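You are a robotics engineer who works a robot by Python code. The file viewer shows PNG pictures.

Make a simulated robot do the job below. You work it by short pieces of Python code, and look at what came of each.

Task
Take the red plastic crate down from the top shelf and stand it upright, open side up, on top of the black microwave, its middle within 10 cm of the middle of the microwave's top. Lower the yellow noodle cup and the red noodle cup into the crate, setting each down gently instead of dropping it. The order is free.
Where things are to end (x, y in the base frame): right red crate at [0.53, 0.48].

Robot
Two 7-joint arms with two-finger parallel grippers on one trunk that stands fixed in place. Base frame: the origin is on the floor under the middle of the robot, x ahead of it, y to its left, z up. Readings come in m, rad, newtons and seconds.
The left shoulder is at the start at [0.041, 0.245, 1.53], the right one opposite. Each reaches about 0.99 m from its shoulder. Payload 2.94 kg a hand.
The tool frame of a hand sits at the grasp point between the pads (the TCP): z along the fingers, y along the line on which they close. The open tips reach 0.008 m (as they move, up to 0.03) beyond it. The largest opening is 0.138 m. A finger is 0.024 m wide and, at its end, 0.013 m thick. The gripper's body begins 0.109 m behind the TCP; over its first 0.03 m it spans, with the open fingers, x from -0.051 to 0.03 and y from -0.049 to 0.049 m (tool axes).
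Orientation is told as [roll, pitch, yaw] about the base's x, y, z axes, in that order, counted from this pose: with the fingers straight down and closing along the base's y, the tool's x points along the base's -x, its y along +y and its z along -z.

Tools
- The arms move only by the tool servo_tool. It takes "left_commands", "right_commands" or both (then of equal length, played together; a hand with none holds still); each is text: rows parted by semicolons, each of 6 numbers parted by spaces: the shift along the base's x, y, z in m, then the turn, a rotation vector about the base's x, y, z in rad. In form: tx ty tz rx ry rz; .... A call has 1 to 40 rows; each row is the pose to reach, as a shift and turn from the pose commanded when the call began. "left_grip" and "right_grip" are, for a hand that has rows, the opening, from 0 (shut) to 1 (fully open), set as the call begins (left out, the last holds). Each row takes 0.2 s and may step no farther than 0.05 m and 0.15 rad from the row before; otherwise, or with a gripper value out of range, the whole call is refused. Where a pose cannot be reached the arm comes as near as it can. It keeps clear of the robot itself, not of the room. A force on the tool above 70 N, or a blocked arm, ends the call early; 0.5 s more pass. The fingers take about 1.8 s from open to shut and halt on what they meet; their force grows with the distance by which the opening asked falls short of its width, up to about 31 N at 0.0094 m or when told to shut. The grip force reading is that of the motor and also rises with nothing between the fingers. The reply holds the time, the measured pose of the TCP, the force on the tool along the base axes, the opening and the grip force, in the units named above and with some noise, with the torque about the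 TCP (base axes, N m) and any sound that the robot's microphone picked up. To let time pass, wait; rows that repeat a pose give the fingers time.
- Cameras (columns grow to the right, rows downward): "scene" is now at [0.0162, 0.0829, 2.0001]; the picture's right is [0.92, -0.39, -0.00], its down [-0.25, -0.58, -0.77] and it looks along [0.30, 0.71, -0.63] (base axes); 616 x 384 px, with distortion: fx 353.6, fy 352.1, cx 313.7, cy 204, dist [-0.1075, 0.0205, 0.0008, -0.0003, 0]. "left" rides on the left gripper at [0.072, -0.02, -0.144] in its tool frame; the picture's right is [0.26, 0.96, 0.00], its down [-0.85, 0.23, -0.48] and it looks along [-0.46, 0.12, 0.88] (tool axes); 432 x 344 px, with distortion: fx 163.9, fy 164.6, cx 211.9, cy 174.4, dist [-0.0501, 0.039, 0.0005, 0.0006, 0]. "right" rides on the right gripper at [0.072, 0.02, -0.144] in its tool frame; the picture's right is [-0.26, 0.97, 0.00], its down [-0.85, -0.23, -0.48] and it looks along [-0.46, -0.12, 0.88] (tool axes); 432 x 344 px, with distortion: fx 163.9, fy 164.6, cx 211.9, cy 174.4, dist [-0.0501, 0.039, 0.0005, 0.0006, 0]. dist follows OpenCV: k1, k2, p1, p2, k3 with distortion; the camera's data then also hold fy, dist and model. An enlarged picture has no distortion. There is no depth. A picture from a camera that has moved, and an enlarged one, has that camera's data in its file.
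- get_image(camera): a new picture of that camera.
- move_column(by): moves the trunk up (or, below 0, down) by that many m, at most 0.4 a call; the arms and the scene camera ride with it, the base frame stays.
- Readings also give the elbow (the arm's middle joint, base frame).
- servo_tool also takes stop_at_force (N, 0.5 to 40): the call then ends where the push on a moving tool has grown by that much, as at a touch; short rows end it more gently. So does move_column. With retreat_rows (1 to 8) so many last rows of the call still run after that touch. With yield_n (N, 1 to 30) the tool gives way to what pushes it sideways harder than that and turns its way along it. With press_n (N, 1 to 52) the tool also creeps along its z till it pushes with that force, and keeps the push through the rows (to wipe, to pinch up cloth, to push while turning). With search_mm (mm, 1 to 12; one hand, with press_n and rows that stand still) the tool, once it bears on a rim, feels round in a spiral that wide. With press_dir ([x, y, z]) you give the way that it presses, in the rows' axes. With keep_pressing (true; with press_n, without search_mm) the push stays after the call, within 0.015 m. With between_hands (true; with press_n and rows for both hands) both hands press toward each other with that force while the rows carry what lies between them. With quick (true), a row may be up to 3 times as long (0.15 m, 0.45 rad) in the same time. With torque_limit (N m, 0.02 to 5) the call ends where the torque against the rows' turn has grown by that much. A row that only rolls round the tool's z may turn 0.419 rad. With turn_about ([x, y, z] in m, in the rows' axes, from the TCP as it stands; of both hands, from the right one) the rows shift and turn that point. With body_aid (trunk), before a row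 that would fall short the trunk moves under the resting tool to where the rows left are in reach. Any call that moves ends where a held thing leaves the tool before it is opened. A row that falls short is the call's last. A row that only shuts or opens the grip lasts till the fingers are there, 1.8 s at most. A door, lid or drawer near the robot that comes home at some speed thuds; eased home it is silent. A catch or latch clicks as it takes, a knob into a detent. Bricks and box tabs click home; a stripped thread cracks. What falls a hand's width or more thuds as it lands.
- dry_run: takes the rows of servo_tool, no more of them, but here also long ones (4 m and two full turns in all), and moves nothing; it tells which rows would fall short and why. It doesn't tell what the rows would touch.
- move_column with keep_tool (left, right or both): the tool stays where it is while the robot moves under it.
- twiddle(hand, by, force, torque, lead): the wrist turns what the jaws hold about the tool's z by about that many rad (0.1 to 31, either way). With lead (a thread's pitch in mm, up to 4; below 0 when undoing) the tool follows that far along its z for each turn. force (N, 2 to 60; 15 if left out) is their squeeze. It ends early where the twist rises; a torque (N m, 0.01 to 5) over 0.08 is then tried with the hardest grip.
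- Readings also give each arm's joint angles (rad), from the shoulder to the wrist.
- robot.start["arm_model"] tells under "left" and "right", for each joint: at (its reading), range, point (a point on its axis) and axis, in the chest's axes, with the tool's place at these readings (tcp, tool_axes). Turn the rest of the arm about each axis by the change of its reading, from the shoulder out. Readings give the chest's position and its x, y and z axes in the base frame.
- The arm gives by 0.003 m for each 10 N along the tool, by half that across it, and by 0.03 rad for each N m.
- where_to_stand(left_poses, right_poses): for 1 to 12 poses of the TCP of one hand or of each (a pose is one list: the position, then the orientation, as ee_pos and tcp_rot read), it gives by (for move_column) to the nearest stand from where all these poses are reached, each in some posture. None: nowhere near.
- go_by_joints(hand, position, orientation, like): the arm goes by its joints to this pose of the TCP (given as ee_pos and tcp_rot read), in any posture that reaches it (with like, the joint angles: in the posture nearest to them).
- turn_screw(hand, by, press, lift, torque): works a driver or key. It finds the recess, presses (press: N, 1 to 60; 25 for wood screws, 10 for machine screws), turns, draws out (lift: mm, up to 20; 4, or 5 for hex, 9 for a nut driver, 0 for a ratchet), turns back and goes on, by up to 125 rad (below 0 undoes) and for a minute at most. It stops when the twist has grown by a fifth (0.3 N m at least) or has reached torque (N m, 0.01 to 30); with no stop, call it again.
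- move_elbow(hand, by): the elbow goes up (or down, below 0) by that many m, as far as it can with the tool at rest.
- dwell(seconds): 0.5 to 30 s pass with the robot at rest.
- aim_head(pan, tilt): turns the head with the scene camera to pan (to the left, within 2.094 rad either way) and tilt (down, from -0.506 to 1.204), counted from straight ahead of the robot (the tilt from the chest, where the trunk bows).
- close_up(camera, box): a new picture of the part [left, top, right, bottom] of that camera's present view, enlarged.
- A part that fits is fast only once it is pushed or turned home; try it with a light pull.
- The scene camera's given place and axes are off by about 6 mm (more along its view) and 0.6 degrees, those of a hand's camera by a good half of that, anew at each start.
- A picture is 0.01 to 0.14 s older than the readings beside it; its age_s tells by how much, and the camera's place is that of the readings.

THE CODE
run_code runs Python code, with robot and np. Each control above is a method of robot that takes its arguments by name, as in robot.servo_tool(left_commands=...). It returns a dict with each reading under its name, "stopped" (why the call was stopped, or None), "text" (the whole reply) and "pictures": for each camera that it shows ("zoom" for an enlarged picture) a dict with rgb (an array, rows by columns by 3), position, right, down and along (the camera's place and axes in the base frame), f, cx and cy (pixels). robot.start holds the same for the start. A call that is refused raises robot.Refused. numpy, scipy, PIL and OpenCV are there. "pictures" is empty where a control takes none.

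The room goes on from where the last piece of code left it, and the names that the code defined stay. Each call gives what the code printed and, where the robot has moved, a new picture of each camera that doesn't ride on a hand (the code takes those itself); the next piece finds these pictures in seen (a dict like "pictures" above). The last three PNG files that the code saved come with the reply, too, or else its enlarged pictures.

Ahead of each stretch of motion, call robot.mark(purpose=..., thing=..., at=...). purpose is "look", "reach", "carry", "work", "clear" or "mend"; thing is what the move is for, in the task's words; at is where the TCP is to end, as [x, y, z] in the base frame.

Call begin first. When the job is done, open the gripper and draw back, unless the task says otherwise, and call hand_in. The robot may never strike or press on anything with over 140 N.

Request:
begin()

```text
The code runs in /workdir/runs/start0.
time: 0.0
left_ee_pos: [0.578, 0.2479, 1.311]
left_tcp_rot: [0.0, 0.0, -0.001]
left_force: [0.4, -0.3, -0.5]
left_torque: [-0.01, 0.0, 0.0]
left_gripper_width: 0.1382
left_finger_force: 0.0
left_joint angles: [1.196, 1.04, -0.949, 1.861, 1.557, -1.73, 1.042]
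left_elbow: [0.3211, 0.4959, 1.5128]
right_ee_pos: [0.575, -0.2485, 1.1231]
right_tcp_rot: [-0.001, -0.002, 0.0]
right_force: [-0.6, -0.4, -0.9]
right_torque: [-0.03, 0.03, -0.02]
right_gripper_width: 0.138
right_finger_force: 0.0
right_joint angles: [1.079, 0.942, -1.196, 1.382, -1.724, 1.374, -2.499]
right_elbow: [0.3233, -0.4796, 1.4539]
trunk travel left (down, up): [-0.687, 0.047]
chest position: [0.0009, 0.0003, 1.5176]
chest axes: [[1.0, 0.0, -0.001], [0.0, 1.0, 0.0], [0.001, 0.0, 1.0]]
head pan, tilt: [1.169, 0.688]
at 0 s; pictures: scene
```

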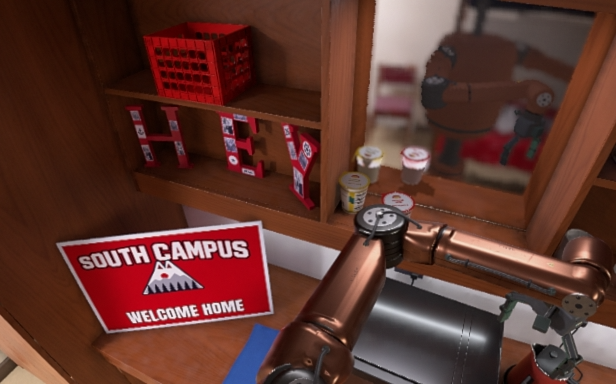

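```python
import json
from PIL import Image
print({k:v for k,v in robot.start.items() if k not in('pictures','text')})
def save(p,name,s=1):
    im=Image.fromarray(np.asarray(p['rgb']).astype(np.uint8))
    if s!=1: im=im.resize((int(im.width*s),int(im.height*s)),Image.LANCZOS)
    im.save(name)
r=robot.get_image(camera='scene'); S0=r['pictures']['scene']
print({k:v for k,v in S0.items() if k!='rgb'})
save(S0,'s0.png',2.5)
for c in('left','right'):
    r=robot.get_image(camera=c); p=r['pictures'][c]; save(p,c+'0.png',2)
    print({k:v for k,v in p.items() if k!='rgb'})
    globals()[c+'0']=p
```

```text
{'stopped': None, 'time': 0.0, 'left_ee_pos': [0.578, 0.2479, 1.311], 'left_tcp_rot': [0.0, 0.0, -0.001], 'left_force': [0.4, -0.3, -0.5], 'left_torque': [-0.01, 0.0, 0.0], 'left_gripper_width': 0.1382, 'left_finger_force': 0.0, 'left_joint angles': [1.196, 1.04, -0.949, 1.861, 1.557, -1.73, 1.042], 'left_elbow': [0.3211, 0.4959, 1.5128], 'right_ee_pos': [0.575, -0.2485, 1.1231], 'right_tcp_rot': [-0.001, -0.002, 0.0], 'right_force': [-0.6, -0.4, -0.9], 'right_torque': [-0.03, 0.03, -0.02], 'right_gripper_width': 0.138, 'right_finger_force': 0.0, 'right_joint angles': [1.079, 0.942, -1.196, 1.382, -1.724, 1.374, -2.499], 'right_elbow': [0.3233, -0.4796, 1.4539], 'trunk travel left (down, up)': [-0.687, 0.047], 'chest position': [0.0009, 0.0003, 1.5176], 'chest axes': [[1.0, 0.0, -0.001], [0.0, 1.0, 0.0], [0.001, 0.0, 1.0]], 'head pan, tilt': [1.169, 0.688], 'arm_model': {'left': {'at': [1.1959, 1.04074, -0.94963, 1.85965, 1.55614, -1.72927, 1.04266], 'range': [[-1.15192, 2.96706], [-0.40143, 2.56563], [-2.56563, 2.56563], [0.03491, 2.51327], [-2.86234, 2.86234], [-2.00713, 2.00713], [-3.00197, 3.00197]], 'point': [[0.0195, 0.1749, 0.0001], [0.0398, 0.2448, 0.0134], [0.117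, 0.3262, 0.0068], [0.3199, 0.4947, -0.0038], [0.4024, 0.4163, 0.0133], [0.576, 0.2491, 0.0507], [0.576, 0.249, -0.0043]], 'axis': [[0.0001, -0.9553, -0.2955], [0.3659, -0.275, 0.8891], [-0.6868, -0.7245, 0.0586], [0.068, -0.1443, -0.9872], [-0.4981, 0.8524, -0.1589], [-0.8634, -0.5046, -0.0007], [-0.0011, 0.0006, 1.0]], 'slides': [False, False, False, False, False, False, False], 'tcp': [0.5762, 0.2489, -0.2063], 'tool_axes': [[-1.0, -0.0008, -0.0011], [-0.0008, 1.0, -0.0006], [0.0011, -0.0006, -1.0]]}, 'right': {'at': [1.07809, 0.94318, -1.19503, 1.38282, -1.72473, 1.37445, -2.49896], 'range': [[-1.15192, 2.96706], [-0.40143, 2.56563], [-2.56563, 2.56563], [0.03491, 2.51327], [-2.86234, 2.86234], [-2.00713, 2.00713], [-3.00197, 3.00197]], 'point': [[0.0195, -0.1749, 0.0001], [0.0387, -0.2455, 0.0112], [0.1179, -0.3224, -0.0095], [0.3238, -0.4788, -0.0629], [0.4287, -0.4394, -0.0892], [0.5739, -0.2488, -0.1349], [0.574, -0.2488, -0.1899]], 'axis': [[-0.0001, -0.9553, 0.2955], [-0.4727, -0.2604, -0.8419], [0.7051, -0.6848, -0.1841], [0.2456, -0.0076, 0.9693], [0.7852, 0.588, -0.1943], [-0.5994, 0.8005, 0.0], [0.0007, 0.0005, -1.0]], 'slides': [False, False, False, False, False, False, False], 'tcp': [0.5741, -0.2487, -0.3919], 'tool_axes': [[-1.0, -0.0002, -0.0007], [-0.0002, 1.0, 0.0005], [0.0007, 0.0005, -1.0]]}}}
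{'position': array([0.0162, 0.0829, 2.0001]), 'right': array([ 9.208e-01, -3.901e-01, -3.000e-04]), 'down': array([-0.2476, -0.5838, -0.7732]), 'along': array([ 0.3015,  0.712 , -0.6342]), 'f': 353.6, 'cx': 313.7, 'cy': 204.0, 'fy': 352.1, 'dist': array([-0.1075,  0.0205,  0.0008, -0.0003,  0.    ]), 'model': 'radial', 'age_s': 0.084}
{'position': array([0.5051, 0.2293, 1.4521]), 'right': array([-2.627e-01,  9.649e-01,  4.000e-04]), 'down': array([0.8491, 0.2309, 0.4752]), 'along': array([ 0.4584,  0.1251, -0.8799]), 'f': 163.9, 'cx': 211.9, 'cy': 174.4, 'fy': 164.6, 'dist': array([-0.0501,  0.039 ,  0.0005,  0.0006,  0.    ]), 'model': 'radial', 'age_s': 0.102}
{'position': array([ 0.5026, -0.2278,  1.2684]), 'right': array([2.623e-01, 9.650e-01, 2.000e-04]), 'down': array([ 0.8502, -0.2312,  0.4731]), 'along': array([ 0.4565, -0.1239, -0.881 ]), 'f': 163.9, 'cx': 211.9, 'cy': 174.4, 'fy': 164.6, 'dist': array([-0.0501,  0.039 ,  0.0005,  0.0006,  0.    ]), 'model': 'radial', 'age_s': 0.1}
at 0 s; pictures: s0.png, left0.png, right0.png
```

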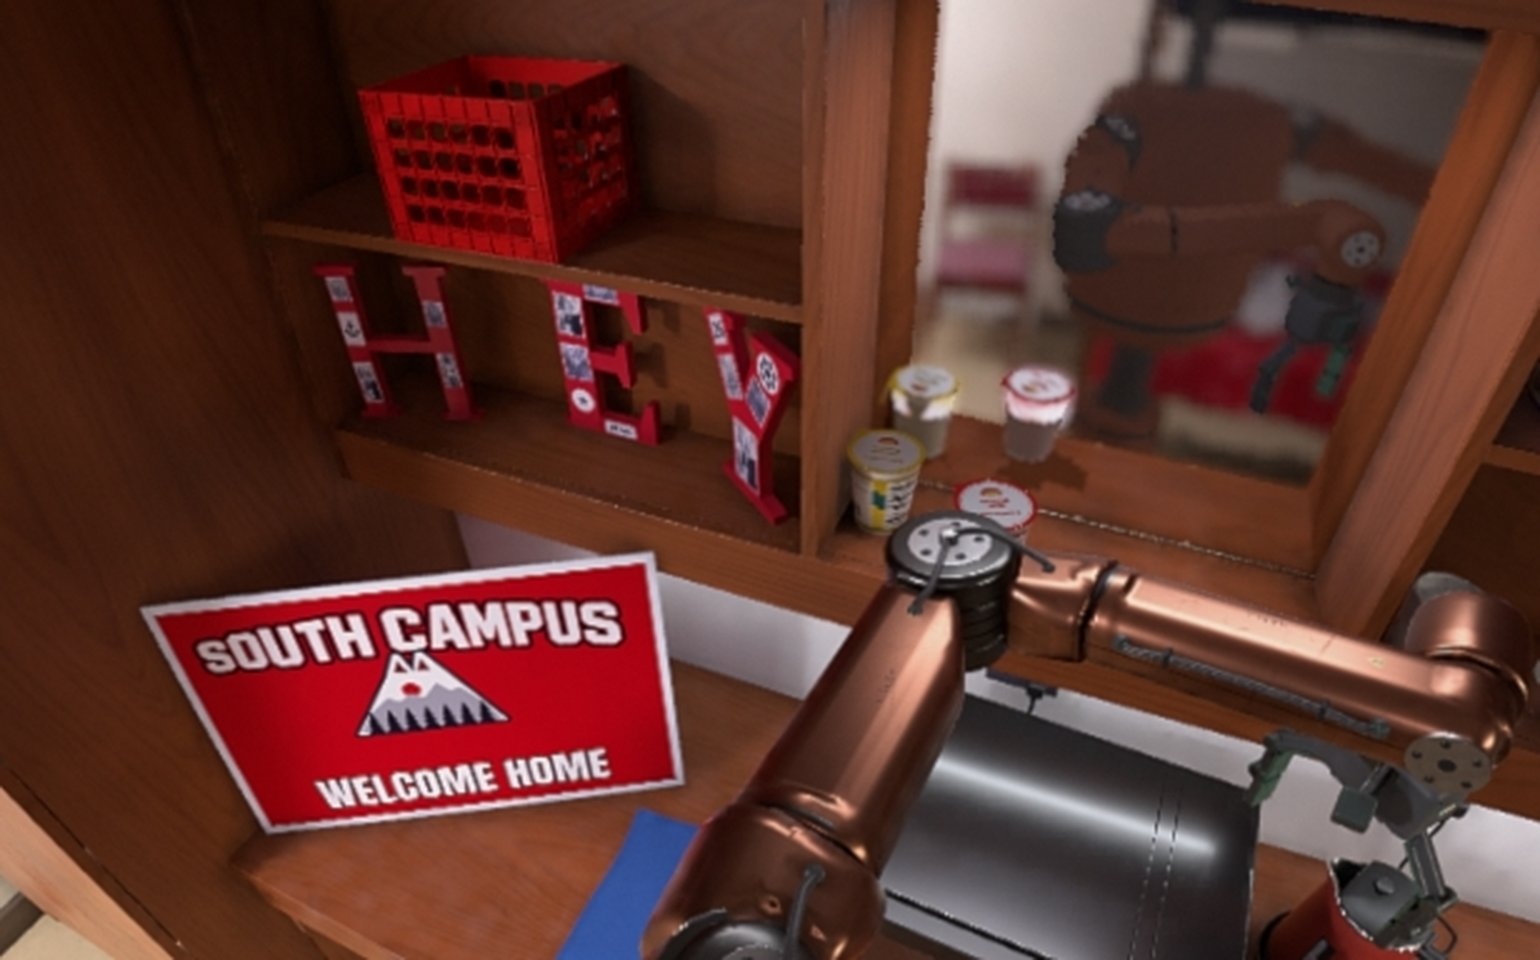

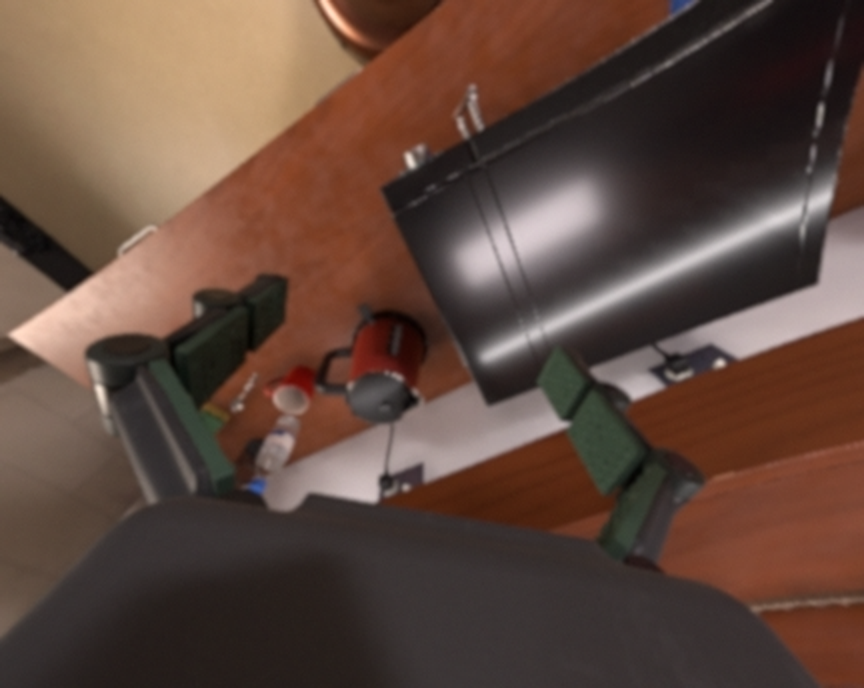

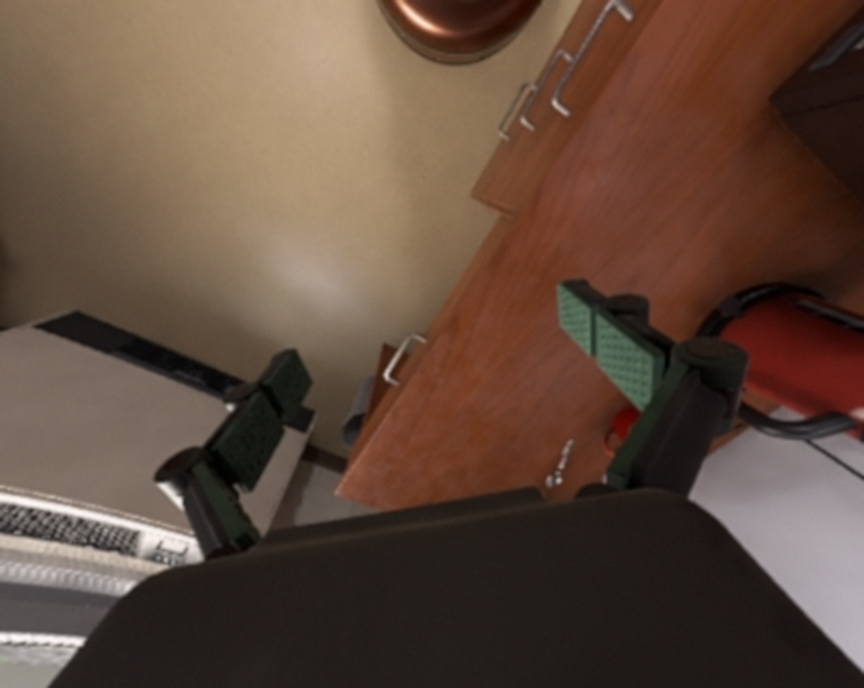

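```python
import cv2
def zoom(cam,box,name):
    r=robot.close_up(camera=cam,box=box); p=r['pictures']['zoom']; save(p,name)
    print(name,np.asarray(p['rgb']).shape,{k:v for k,v in p.items() if k!='rgb'})
    return p
Z1=zoom('scene',[130,5,270,115],'z1.png')
Z2=zoom('scene',[310,125,450,235],'z2.png')
Z3=zoom('scene',[80,0,380,240],'z3.png')
```

```text
z1.png (385, 616, 3) {'position': array([0.0162, 0.0829, 2.0001]), 'right': array([ 9.208e-01, -3.901e-01, -3.000e-04]), 'down': array([-0.2476, -0.5838, -0.7732]), 'along': array([ 0.3015,  0.712 , -0.6342]), 'f': 1103.0, 'cx': 682.5, 'cy': 666.4, 'age_s': 0.084}
z2.png (385, 616, 3) {'position': array([0.0162, 0.0829, 2.0001]), 'right': array([ 9.208e-01, -3.901e-01, -3.000e-04]), 'down': array([-0.2476, -0.5838, -0.7732]), 'along': array([ 0.3015,  0.712 , -0.6342]), 'f': 1206.4, 'cx': 76.3, 'cy': 277.0, 'age_s': 0.084}
z3.png (385, 616, 3) {'position': array([0.0162, 0.0829, 2.0001]), 'right': array([ 9.208e-01, -3.901e-01, -3.000e-04]), 'down': array([-0.2476, -0.5838, -0.7732]), 'along': array([ 0.3015,  0.712 , -0.6342]), 'f': 521.0, 'cx': 444.3, 'cy': 329.2, 'age_s': 0.084}
at 0 s; pictures: z1.png, z2.png, z3.png
```

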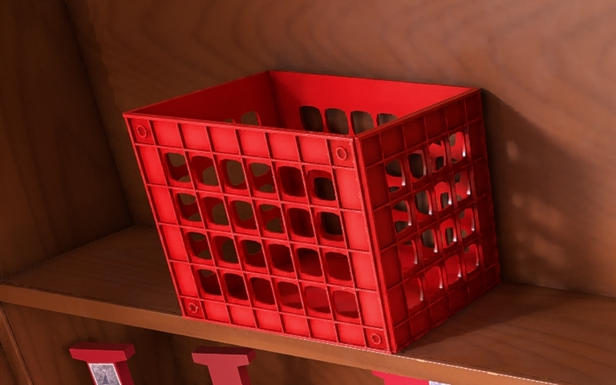

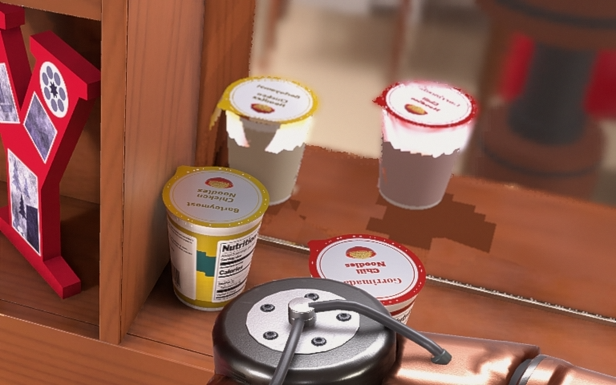

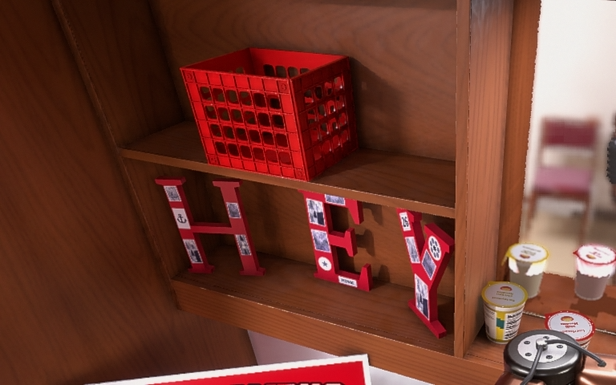

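```python
def ray(p,u,v):
    f=p['f']; fy=p.get('fy',f)
    if 'dist' in p:
        K=np.array([[f,0,p['cx']],[0,fy,p['cy']],[0,0,1.]])
        x,y=cv2.undistortPointsIter(np.array([[[u,v]]],float),K,np.array(p['dist'],float),None,None,(3,100,1e-9))[0,0]
    else: x,y=(u-p['cx'])/f,(v-p['cy'])/fy
    d=x*np.array(p['right'])+y*np.array(p['down'])+np.array(p['along'])
    return np.array(p['position']),d/np.linalg.norm(d)
def proj(p,P):
    P=np.atleast_2d(np.array(P,float))-p['position']
    c=np.stack([P@p['right'],P@p['down'],P@p['along']],1)
    f=p['f']; fy=p.get('fy',f)
    K=np.array([[f,0,p['cx']],[0,fy,p['cy']],[0,0,1.]])
    return cv2.projectPoints(c,np.zeros(3),np.zeros(3),K,np.array(p.get('dist',np.zeros(5)),float))[0][:,0]
def tri(*rs):
    A=np.zeros((3,3));b=np.zeros(3)
    for o,d in rs:
        M=np.eye(3)-np.outer(d,d);A+=M;b+=M@o
    P=np.linalg.solve(A,b)
    return P,[round(float(np.linalg.norm(np.cross(P-o,d))),4) for o,d in rs]
def onz(r,z):
    o,d=r; return o+d*(z-o[2])/d[2]
def hdir(r1,r2):
    n=np.cross(r1[1],r2[1]); d=np.cross(n,[0,0,1]); d/=np.linalg.norm(d)
    if d[0]<0:d=-d
    return np.degrees(np.arctan2(d[1],d[0]))
np.set_printoptions(precision=4,suppress=True)
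print('shelf edge',hdir(ray(Z3,118,149),ray(Z3,455,208)))
print('lower edge',hdir(ray(Z3,172,279),ray(Z3,462,358)))
print('crate front',hdir(ray(Z1,124,114),ray(Z1,356,138)),'side',hdir(ray(Z1,481,89),ray(Z1,356,138)),hdir(ray(Z1,124,114),ray(Z1,270,70)),'back',hdir(ray(Z1,481,89),ray(Z1,270,70)))
print('desk edge',hdir(ray(left0,5,167),ray(left0,220,0)))
print('mw back',hdir(ray(left0,244,202),ray(left0,408,141)))
print('mw back right',tri(ray(left0,244,202),ray(S0,1257/2.5,790/2.5)))
Z4=zoom('scene',[340,250,560,384],'z4.png')
Z5=zoom('left',[180,0,432,220],'z5.png')
Z6=zoom('scene',[400,150,616,300],'z6.png')
```

```text
shelf edge -44.18299291897066
lower edge -45.10913498244072
crate front -42.80785952509315 side 43.07372406717981 43.842247553435435 back -43.42590353433991
desk edge -44.76447383959869
mw back -48.707705573469006
mw back right (array([0.7276, 0.3734, 1.1323]), [0.0031, 0.0031])
z4.png (385, 616, 3) {'position': array([0.0162, 0.0829, 2.0001]), 'right': array([ 0.9208, -0.3901, -0.0003]), 'down': array([-0.2476, -0.5838, -0.7732]), 'along': array([ 0.3015,  0.712 , -0.6342]), 'f': 904.5, 'cx': -67.6, 'cy': -117.2, 'age_s': 0.084}
z5.png (343, 432, 3) {'position': array([0.5051, 0.2293, 1.4521]), 'right': array([-0.2627,  0.9649,  0.0004]), 'down': array([0.8491, 0.2309, 0.4752]), 'along': array([ 0.4584,  0.1251, -0.8799]), 'f': 254.6, 'cx': 75.8, 'cy': 271.5, 'age_s': 0.102}
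z6.png (385, 616, 3) {'position': array([0.0162, 0.0829, 2.0001]), 'right': array([ 0.9208, -0.3901, -0.0003]), 'down': array([-0.2476, -0.5838, -0.7732]), 'along': array([ 0.3015,  0.712 , -0.6342]), 'f': 828.8, 'cx': -181.0, 'cy': 138.8, 'age_s': 0.084}
at 0 s; pictures: z4.png, z5.png, z6.png
```

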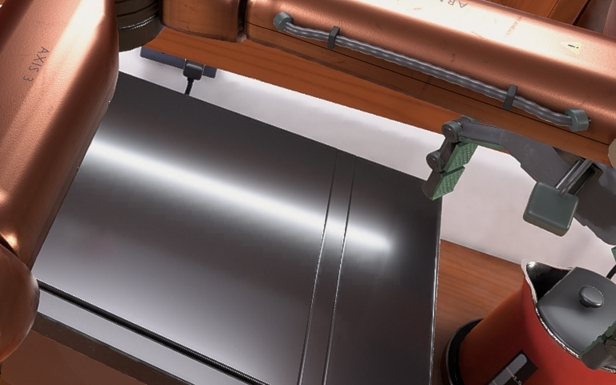

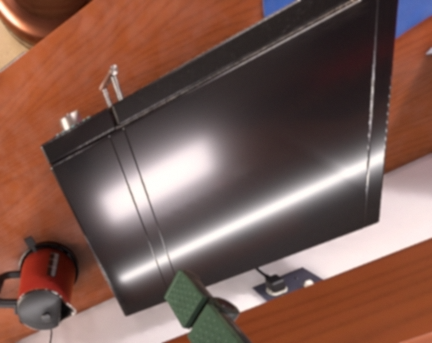

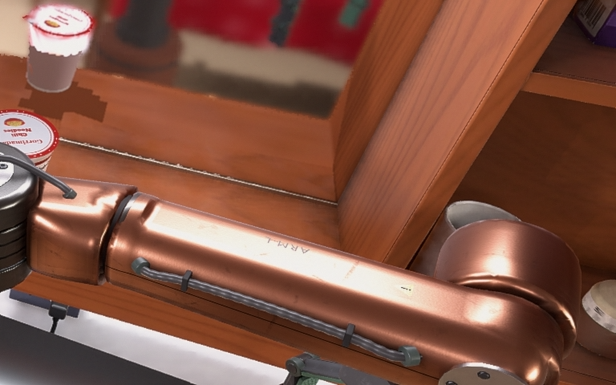

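```python
U=np.array([1,-1,0])/2**.5; W=np.array([1,1,0])/2**.5; Zv=np.array([0,0,1.])
F=np.stack([U,W,Zv])
def uw(P): return F@np.array(P)
def xyz(u,w,z): return u*U+w*W+z*Zv
def onw(r,w):
    o,d=r; return o+d*(w-o@W)/(d@W)
def onu(r,u):
    o,d=r; return o+d*(u-o@U)/(d@U)
def plane(p,a,b):
    r1=ray(p,*a);r2=ray(p,*b);n=np.cross(r1[1],r2[1]);return r1[0],n/np.linalg.norm(n)
def hit(r,pl):
    o,d=r;return o+d*((pl[0]-o)@pl[1])/(d@pl[1])
print('cam',uw(S0['position']),uw(left0['position']),uw(right0['position']))
pl=plane(Z4,(119,72),(420,180))
for a in[(126,316),(380,221)]: print('back',uw(hit(ray(Z5,*a),pl)))
pl=plane(Z4,(40,284),(262,383))
for a in[(52,165),(362,0)]: print('front seam',uw(hit(ray(Z5,*a),pl)))
pl=plane(Z4,(441,200),(432,380))
for a in[(52,165),(126,316)]: print('right',uw(hit(ray(Z5,*a),pl)))
P=tri(ray(Z4,193,70),ray(Z5,275,287));print('plug',uw(P[0]),P[1])
P=tri(ray(Z4,591,295),ray(left0,192.5,203.5));print('kettle',uw(P[0]),P[1])
for z in(1.05,1.08,1.1,1.13):
    print(z,[uw(onz(ray(Z5,*a),z))[:2] for a in[(42,145),(126,316),(380,221)]])
Z7=zoom('left',[180,130,432,344],'z7.png')
save(Z7,'z7.png',2);save(Z5,'z5.png',2);save(Z4,'z4.png',2)
```

```text
cam [-0.0472  0.0701  2.0001] [0.195  0.5193 1.4521] [0.5165 0.1943 1.2684]
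back [0.2514 0.7767 1.1336]
back [-0.0378  0.7432  1.1969]
front seam [0.2455 0.5369 1.0458]
front seam [-0.1662  0.5661  1.037 ]
right [0.2312 0.5319 1.1605]
right [0.248  0.7612 1.1528]
plug [-0.0144  0.9405  1.0233] [0.0044, 0.0044]
kettle [0.4633 0.8271 0.9584] [0.0091, 0.0091]
1.05 [array([0.2432, 0.5075]), array([0.2661, 0.8443]), array([-0.1718,  0.8721])]
1.08 [array([0.2396, 0.5084]), array([0.2608, 0.82  ]), array([-0.1444,  0.8458])]
1.1 [array([0.2372, 0.509 ]), array([0.2573, 0.8039]), array([-0.1262,  0.8283])]
1.13 [array([0.2336, 0.5098]), array([0.252 , 0.7796]), array([-0.0988,  0.8019])]
z7.png (343, 432, 3) {'position': array([0.5051, 0.2293, 1.4521]), 'right': array([-0.2627,  0.9649,  0.0004]), 'down': array([0.8491, 0.2309, 0.4752]), 'along': array([ 0.4584,  0.1251, -0.8799]), 'f': 261.8, 'cx': 71.6, 'cy': 71.5, 'age_s': 0.102}
at 0 s; pictures: z7.png, z5.png, z4.png
```

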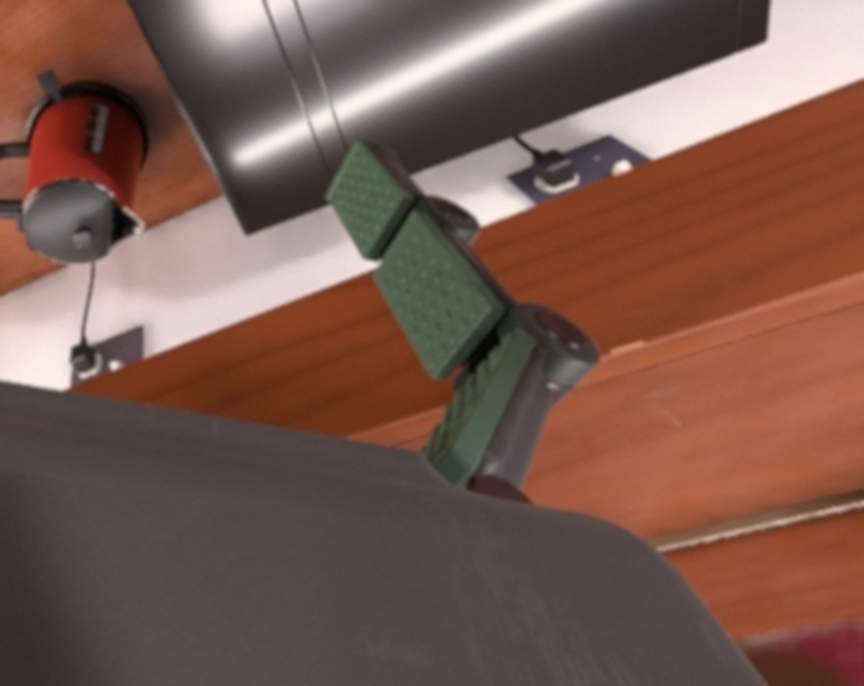

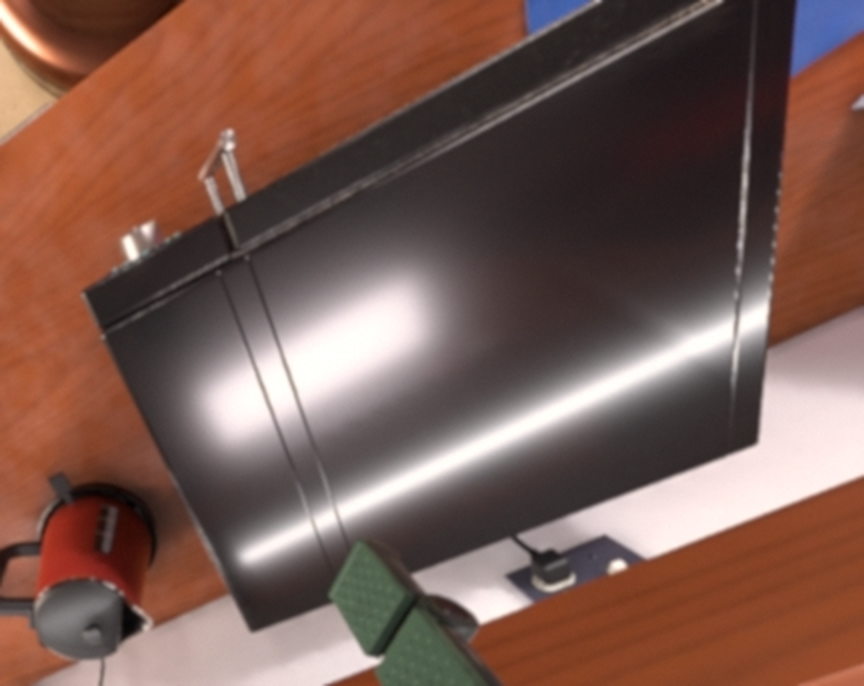

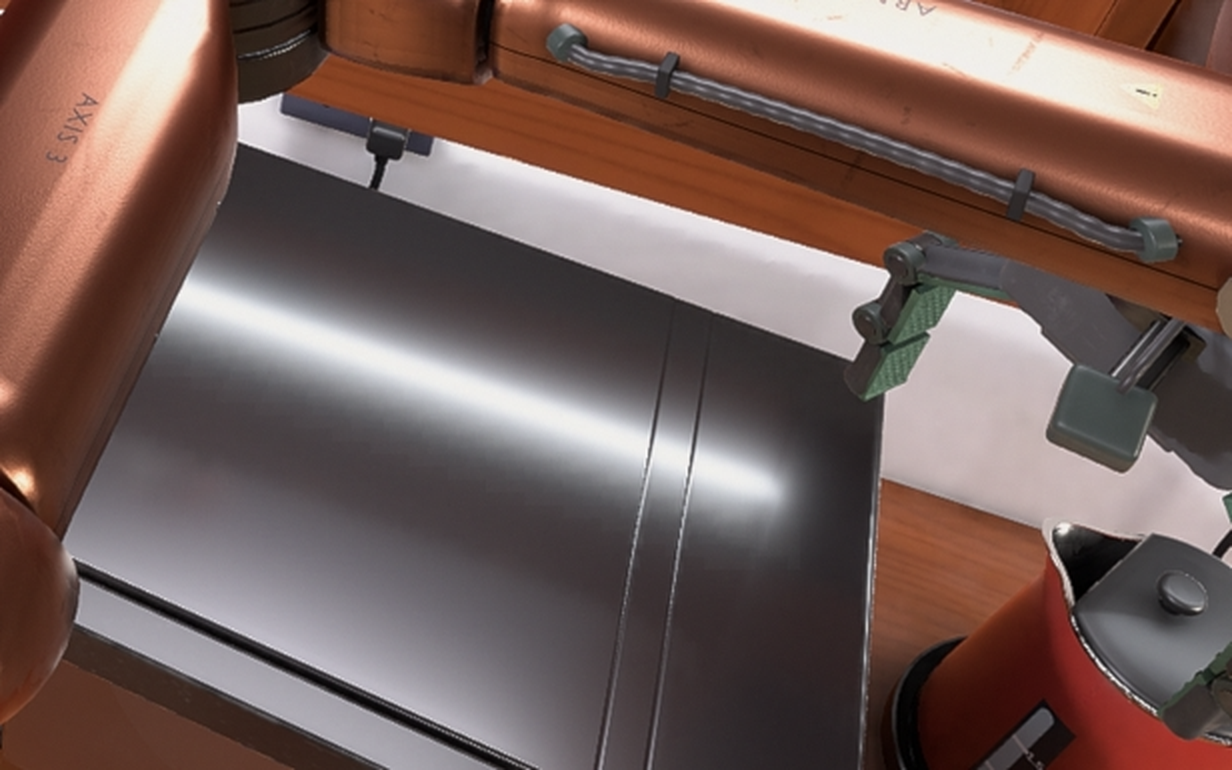

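```python
def line_wz(obs):
    A=[];b=[]
    for p,a in obs:
        o,d=ray(p,*a);o=uw(o);d=uw(d);n=np.array([d[2],-d[1]]);n/=np.linalg.norm(n);A.append(n);b.append(n@o[1:])
    A=np.array(A);b=np.array(b);x=np.linalg.lstsq(A,b,rcond=None)[0];return x,A@x-b
print('beam bottom',line_wz([(Z4,(220,70)),(Z4,(436,133)),(Z7,(430,41)),(Z7,(40,195)),(Z7,(265,103)),(Z3,(180,307))]))
print('beam top',line_wz([(Z3,(172,279)),(Z3,(462,358)),(Z7,(430,135)),(Z7,(175,218))]))
print('mirror bottom',line_wz([(Z6,(60,141)),(Z6,(336,203)),(Z7,(430,251)),(Z7,(332,272))]))
print('wall/desk',line_wz([(Z4,(442,238)),(Z4,(520,262)),(Z7,(75,114)),(Z7,(2,147)),(right0,(365,220))]))
for a in[(42,145),(126,316),(380,221)]: print(uw(onz(ray(Z5,*a),1.035)))
```

```text
beam bottom (array([0.812 , 1.1799]), array([-0.0033, -0.0031, -0.0004,  0.0022, -0.003 ,  0.0076]))
beam top (array([0.818 , 1.2743]), array([ 0.0005, -0.0005, -0.0007,  0.0007]))
mirror bottom (array([0.9948, 1.2885]), array([-0.0018,  0.0019,  0.0007, -0.0007]))
wall/desk (array([0.9856, 0.7655]), array([ 0.0017,  0.0032, -0.0015, -0.0029, -0.0006]))
[0.245  0.5071 1.035 ]
[0.2688 0.8564 1.035 ]
[-0.1855  0.8853  1.035 ]
at 0 s; pictures: none, as the robot has not moved
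```

```python
w0=0.815
for n,p,a in[('shelf top L',Z3,(118,149)),('shelf top R',Z3,(455,208)),('shelf bot R',Z3,(455,219)),('shelf top',Z1,(0,284)),('shelf top',Z1,(520,378)),('post L',Z3,(456,100)),('post R',Z3,(469,100)),('post L',Z2,(101,100)),('post R',Z2,(125,100)),('post foot',Z2,(119,344)),
  ('crate FL bot',Z1,(183,316)),('crate FR bot',Z1,(393,353)),('crate FL top',Z1,(124,114)),('crate FR top',Z1,(356,138))]:
    print(n,uw(onw(ray(p,*a),w0)))
zt=uw(onw(ray(Z1,356,138),w0))[2]
for a in[(124,114),(356,138),(481,89),(270,70)]: print(uw(onz(ray(Z1,*a),zt)))
zb=uw(onw(ray(Z1,393,353),w0))[2]
for a in[(183,316),(393,353),(501,281)]: print(uw(onz(ray(Z1,*a),zb)))
def mir(r,wm):
    o,d=r; return o+2*(wm-o@W)*W, d-2*(d@W)*W
for wm in(0.99,1.0):
  for a,b in[((216,196),(270,100)),((367,268),(428,104))]:
    P=tri(ray(Z2,*a),mir(ray(Z2,*b),wm));print(wm,uw(P[0]),P[1])
```

```text
shelf top L [-1.0836  0.815   1.6014]
shelf top R [-0.3296  0.815   1.6071]
shelf bot R [-0.3294  0.815   1.587 ]
shelf top [-1.0713  0.815   1.604 ]
shelf top [-0.4941  0.815   1.6053]
post L [-0.3304  0.815   1.7774]
post R [-0.3104  0.815   1.7795]
post L [-0.3285  0.815   1.5215]
post R [-0.3092  0.815   1.5259]
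post foot [-0.3081  0.815   1.2767]
crate FL bot [-0.845   0.815   1.6056]
crate FR bot [-0.6174  0.815   1.6069]
crate FL top [-0.8444  0.815   1.7762]
crate FR top [-0.6169  0.815   1.7787]
[-0.8354  0.8066  1.7787]
[-0.6169  0.815   1.7787]
[-0.6109  0.9927  1.7787]
[-0.8318  0.9866  1.7787]
[-0.8423  0.8125  1.6069]
[-0.6174  0.815   1.6069]
[-0.6152  0.9994  1.6069]
0.99 [-0.2536  0.9033  1.393 ] [0.0009, 0.0009]
0.99 [-0.1117  0.8537  1.393 ] [0.0018, 0.0018]
1.0 [-0.2558  0.9124  1.3864] [0.0009, 0.0009]
1.0 [-0.1124  0.8622  1.3864] [0.0018, 0.0018]
at 0 s; pictures: none, as the robot has not moved
```

```python
robot.mark(purpose='look',thing='red plastic crate',at=[0.578,0.248,1.311])
r=robot.aim_head(pan=1.25,tilt=0.36)
print(r['text'])
S1=robot.get_image(camera='scene')['pictures']['scene'];save(S1,'s1.png',2.5)
print({k:v for k,v in S1.items() if k!='rgb'})
```

```text
time: 1.2
left_ee_pos: [0.578, 0.2479, 1.311]
left_tcp_rot: [0.0, 0.0, 0.001]
left_force: [0.0, -0.3, -0.6]
left_torque: [0.02, 0.0, 0.0]
left_gripper_width: 0.1382
left_finger_force: 0.1
left_joint angles: [1.196, 1.04, -0.949, 1.859, 1.557, -1.73, 1.042]
left_elbow: [0.3211, 0.4959, 1.5128]
right_ee_pos: [0.575, -0.2485, 1.1231]
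right_tcp_rot: [-0.001, -0.002, 0.0]
right_force: [-0.6, -0.7, -0.1]
right_torque: [0.01, 0.0, 0.02]
right_gripper_width: 0.138
right_finger_force: 0.0
right_joint angles: [1.079, 0.942, -1.196, 1.382, -1.724, 1.374, -2.499]
right_elbow: [0.3233, -0.4796, 1.4539]
trunk travel left (down, up): [-0.687, 0.047]
chest position: [0.001, 0.0003, 1.5176]
chest axes: [[1.0, 0.0, -0.001], [0.0, 1.0, 0.0], [0.001, 0.0, 1.0]]
head pan, tilt: [1.25, 0.358]
{'position': array([0.0123, 0.0935, 2.0313]), 'right': array([ 0.9488, -0.3158, -0.0003]), 'down': array([-0.1111, -0.333 , -0.9364]), 'along': array([ 0.2956,  0.8885, -0.351 ]), 'f': 353.6, 'cx': 313.7, 'cy': 204.0, 'fy': 352.1, 'dist': array([-0.1075,  0.0205,  0.0008, -0.0003,  0.    ]), 'model': 'radial', 'age_s': 0.101}
at 1 s; pictures: scene, s1.png
```

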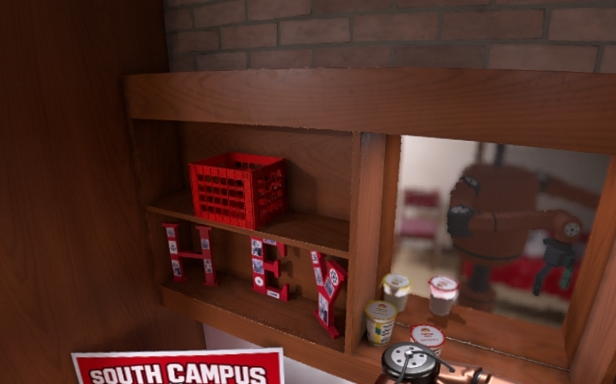

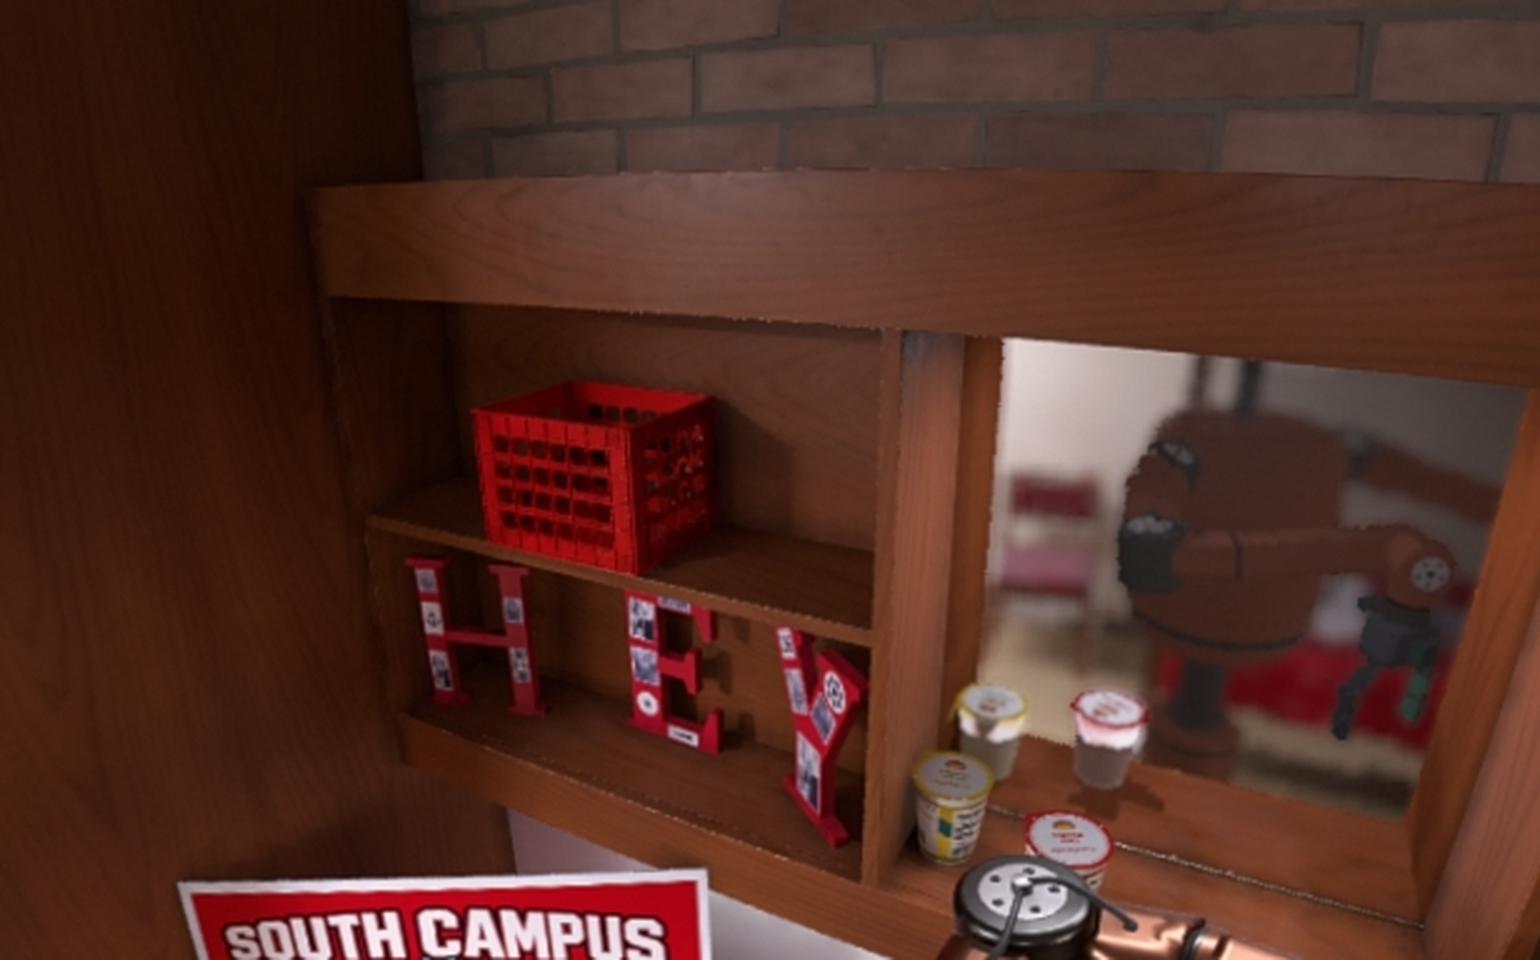

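```python
for a in[(330,295),(880,327),(1530,387),(315,188),(900,170)]: print(uw(onw(ray(S1,a[0]/2.5,a[1]/2.5),0.815)))
Z8=zoom('scene',[180,140,300,235],'z8.png');save(Z8,'z8.png',2)
Z9=zoom('scene',[345,265,475,365],'z9.png');save(Z9,'z9.png',2)
Z10=zoom('scene',[220,145,300,195],'z10.png');save(Z10,'z10.png',2)
print(uw([0.041,0.245,1.53]))
```

```text
[-1.0774  0.815   1.9074]
[-0.3332  0.815   1.9107]
[0.1572 0.815  1.912 ]
[-1.0767  0.815   2.0399]
[-0.3197  0.815   2.0441]
z8.png (385, 616, 3) {'position': array([0.0123, 0.0935, 2.0313]), 'right': array([ 0.9488, -0.3158, -0.0003]), 'down': array([-0.1111, -0.333 , -0.9364]), 'along': array([ 0.2956,  0.8885, -0.351 ]), 'f': 1400.3, 'cx': 604.8, 'cy': 259.6, 'age_s': 0.101}
z9.png (385, 616, 3) {'position': array([0.0123, 0.0935, 2.0313]), 'right': array([ 0.9488, -0.3158, -0.0003]), 'down': array([-0.1111, -0.333 , -0.9364]), 'along': array([ 0.2956,  0.8885, -0.351 ]), 'f': 1266.3, 'cx': -50.7, 'cy': -220.4, 'age_s': 0.101}
z10.png (385, 616, 3) {'position': array([0.0123, 0.0935, 2.0313]), 'right': array([ 0.9488, -0.3158, -0.0003]), 'down': array([-0.1111, -0.333 , -0.9364]), 'along': array([ 0.2956,  0.8885, -0.351 ]), 'f': 2672.5, 'cx': 717.4, 'cy': 453.1, 'age_s': 0.101}
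[-0.1442  0.2022  1.53  ]
at 1 s; pictures: z8.png, z9.png, z10.png
```

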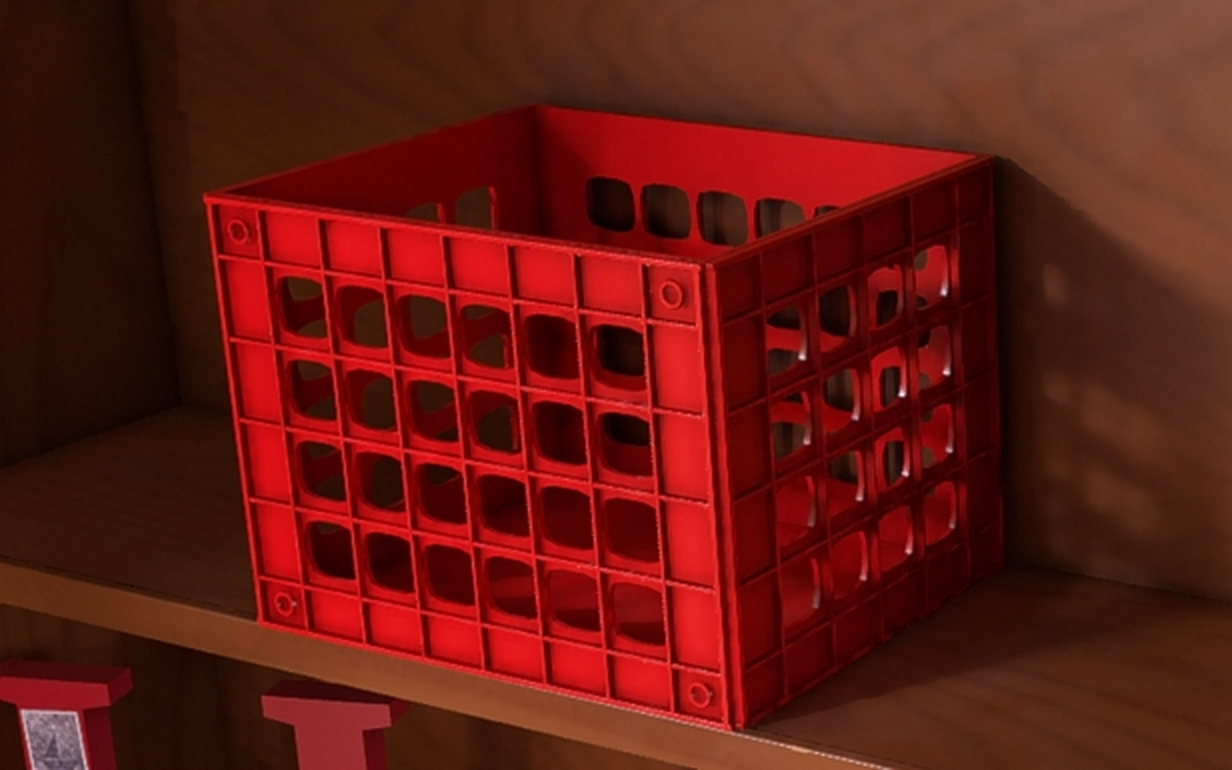

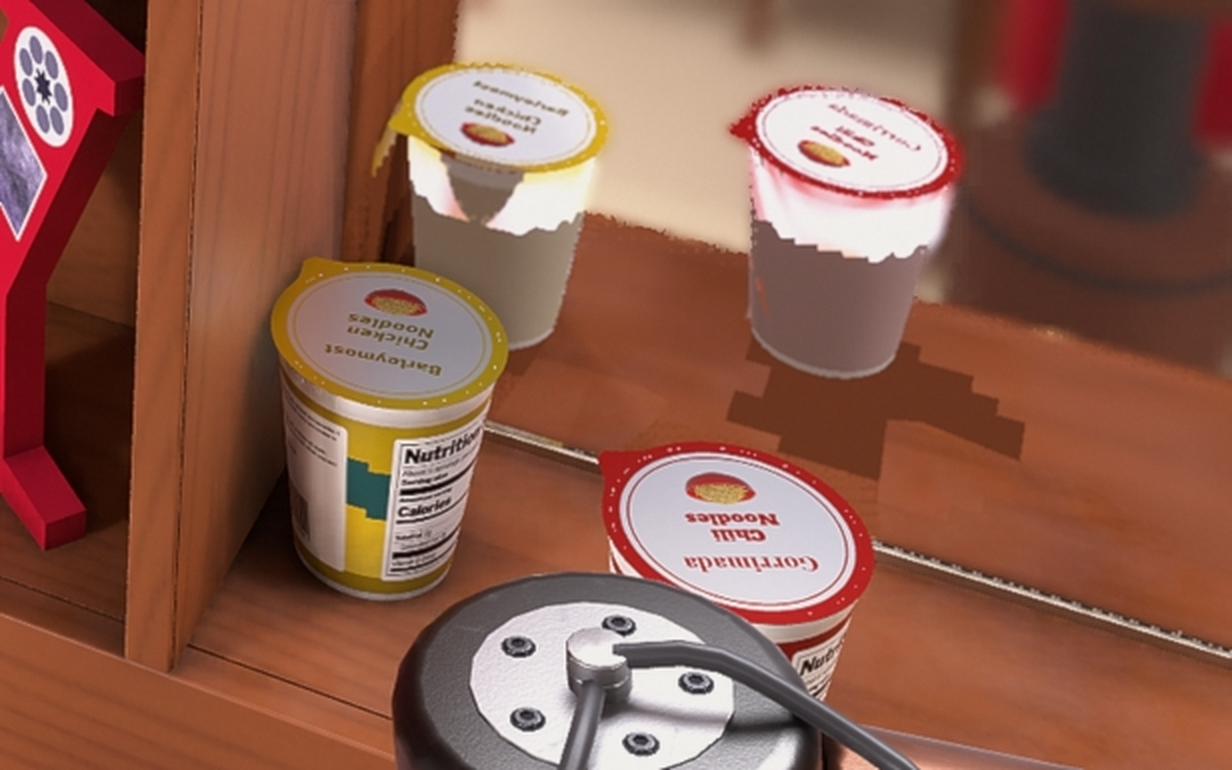

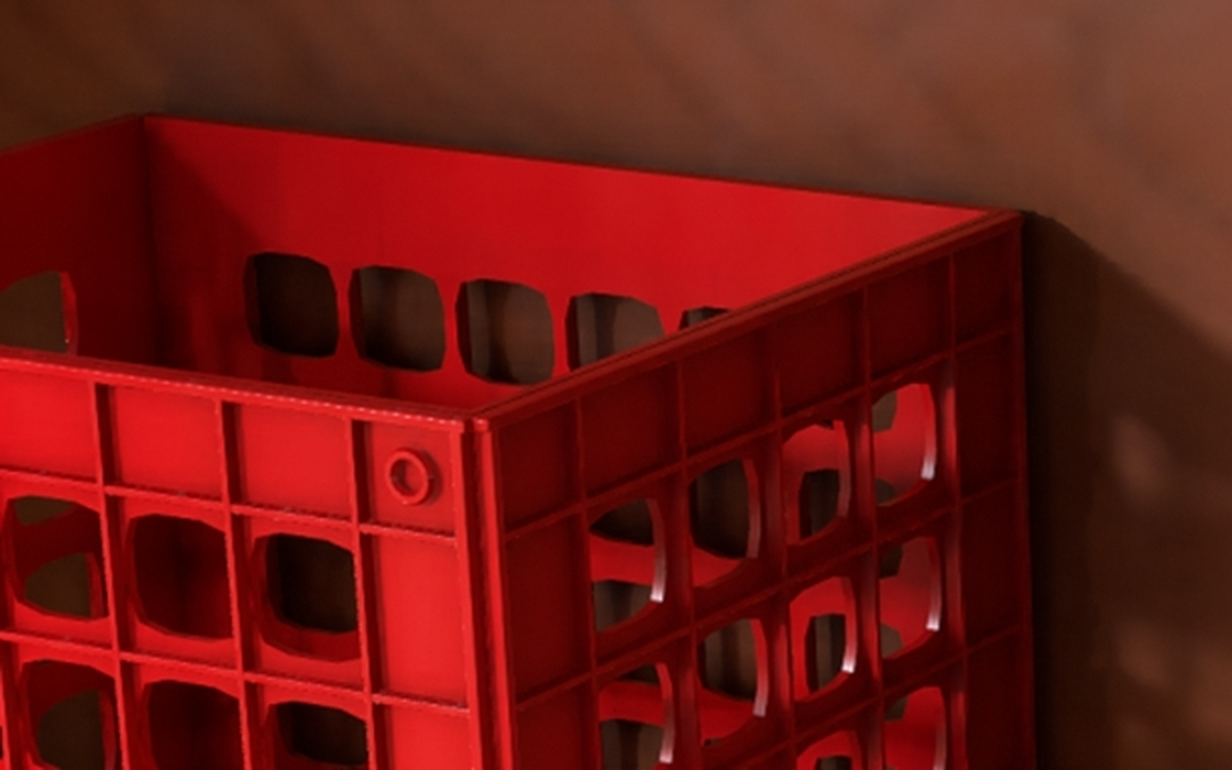

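```python
from scipy.spatial.transform import Rotation as Rot, Slerp
from scipy.optimize import least_squares
T=np.array([0.578,0.2479,1.311])
for n,a,x in[('tip out',(846,378),-.012),('tip in',(866,398),-.012),('j1',(866,321),-.015),('j1 out',(852,318),-.015),('j2',(898,262),-.015),('j2 out',(884,258),-.015),('pad1 top',(886,348),-.012),('pad2 top',(918,289),-.012),('link',(1000,270),-.012),('cam a',(1047,432),-.088),('cam b',(1125,471),-.088),('cam c',(1075,366),-.095),('cam d',(1152,400),-.095)]:
    P=hit(ray(Z4,a[0]/2,a[1]/2),(T+[x,0,0],np.array([1.,0,0])));print(n,P-T)
R0=np.diag([-1.,1,-1])
def R_of(rpy): return Rot.from_euler('xyz',rpy).as_matrix()@R0
def rpy_of(R): return Rot.from_matrix(R@R0.T).as_euler('xyz')
AM=robot.start['arm_model']['left']
chest=np.array([0.001,0.0003,1.5176])
def fk(q,ch=None):
    ch=chest if ch is None else ch
    R=np.eye(3);t=np.zeros(3);pts=[];axs=[]
    for i in range(7):
        p=np.array(AM['point'][i]);a=np.array(AM['axis'][i]);a=a/np.linalg.norm(a)
        pts.append(R@p+t+ch);axs.append(R@a)
        Ri=Rot.from_rotvec(a*(q[i]-AM['at'][i])).as_matrix()
        t=t+R@(p-Ri@p);R=R@Ri
    return R@np.array(AM['tcp'])+t+ch,R@np.array(AM['tool_axes']).T,np.array(pts),np.array(axs)
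lo,hi=np.array(AM['range']).T
def ik(P,R,q0,ch=None,wq=0.003):
    def f(q):
        p,r,_,_=fk(q,ch);return np.r_[p-P,0.3*Rot.from_matrix(r@R.T).as_rotvec(),wq*(q-q0)]
    s=least_squares(f,np.clip(q0,lo+.021,hi-.021),bounds=(lo+.02,hi-.02));return s.x,np.linalg.norm(s.fun[:3]),np.linalg.norm(s.fun[3:6])/.3
def Rside(pitch):
    a=np.radians(pitch);z=np.cos(a)*W-np.sin(a)*Zv;y=-U;return np.stack([np.cross(y,z),y,z],1)
q0=np.array(AM['at'])
for up in(0,0.047):
  for pit in(20,25,30,35,40):
    for w in(0.875,0.895):
        q,e,er=ik(xyz(-0.619,w,1.763),Rside(pit),q0,chest+[0,0,up]);print(up,pit,w,q.round(2),round(e,4),round(er,3))
for pit in(25,30,35,40):
    print(pit,robot.where_to_stand(left_poses=[list(map(float,np.r_[xyz(-0.619,0.885,1.763),rpy_of(Rside(pit))]))])['text'])
```

```text
tip out [-0.012   0.0671  0.0021]
tip in [-0.012   0.0566  0.0026]
j1 [-0.015   0.0707  0.0407]
j1 out [-0.015   0.0759  0.0356]
j2 [-0.015   0.0719  0.0796]
j2 out [-0.015   0.0771  0.0755]
pad1 top [-0.012   0.0603  0.0342]
pad2 top [-0.012   0.0618  0.0732]
link [-0.012   0.0416  0.1124]
cam a [-0.088  -0.0238  0.1528]
cam b [-0.088  -0.046   0.1652]
cam c [-0.095  -0.0212  0.1912]
cam d [-0.095  -0.0417  0.2031]
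0 20 0.875 [ 1.63  2.18 -1.04  0.82  1.6  -1.06 -0.26] 0.0001 0.0
0 20 0.895 [ 1.54  2.07 -0.87  0.64  1.55 -1.08 -0.35] 0.0002 0.001
0 25 0.875 [ 1.42  2.04 -0.61  0.59  1.4  -1.23 -0.35] 0.0005 0.001
0 25 0.895 [ 0.95  2.01 -0.23  0.48  1.48 -1.18 -0.39] 0.0067 0.018
0 30 0.875 [ 0.68  2.06 -0.08  0.44  1.58 -1.25 -0.38] 0.0087 0.024
0 30 0.895 [ 0.59  2.04 -0.02  0.43  1.59 -1.2  -0.37] 0.0163 0.044
0 35 0.875 [ 0.5   2.07  0.03  0.41  1.6  -1.29 -0.36] 0.0187 0.051
0 35 0.895 [ 0.42  2.06  0.08  0.41  1.61 -1.24 -0.34] 0.0263 0.072
0 40 0.875 [ 0.38  2.09  0.1   0.4   1.61 -1.33 -0.34] 0.0289 0.08
0 40 0.895 [ 0.31  2.07  0.14  0.4   1.62 -1.29 -0.32] 0.0365 0.101
0.047 20 0.875 [ 1.73  2.3  -1.31  1.01  1.67 -0.92 -0.19] 0.0001 0.0
0.047 20 0.895 [ 1.69  2.22 -1.29  0.89  1.71 -0.91 -0.24] 0.0001 0.0
0.047 25 0.875 [ 1.65  2.22 -1.2   0.88  1.66 -1.05 -0.23] 0.0001 0.0
0.047 25 0.895 [ 1.58  2.13 -1.12  0.73  1.67 -1.05 -0.3 ] 0.0001 0.0
0.047 30 0.875 [ 1.53  2.11 -0.98  0.7   1.59 -1.19 -0.29] 0.0001 0.0
0.047 30 0.895 [ 1.65  1.94 -0.73  0.47  1.25 -1.27 -0.42] 0.0023 0.006
0.047 35 0.875 [ 2.34  1.87 -1.14  0.41  0.95 -1.39 -0.47] 0.0034 0.009
0.047 35 0.895 [ 2.73  1.84 -1.74  0.34  1.13 -1.29 -0.46] 0.01 0.027
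0.047 40 0.875 [ 0.65  2.03 -0.11  0.44  1.55 -1.34 -0.35] 0.015 0.042
0.047 40 0.895 [ 2.95  1.81 -2.16  0.33  1.28 -1.31 -0.42] 0.0193 0.053
25 by: None
30 by: None
35 by: None
40 by: None
at 1 s; pictures: scene
```

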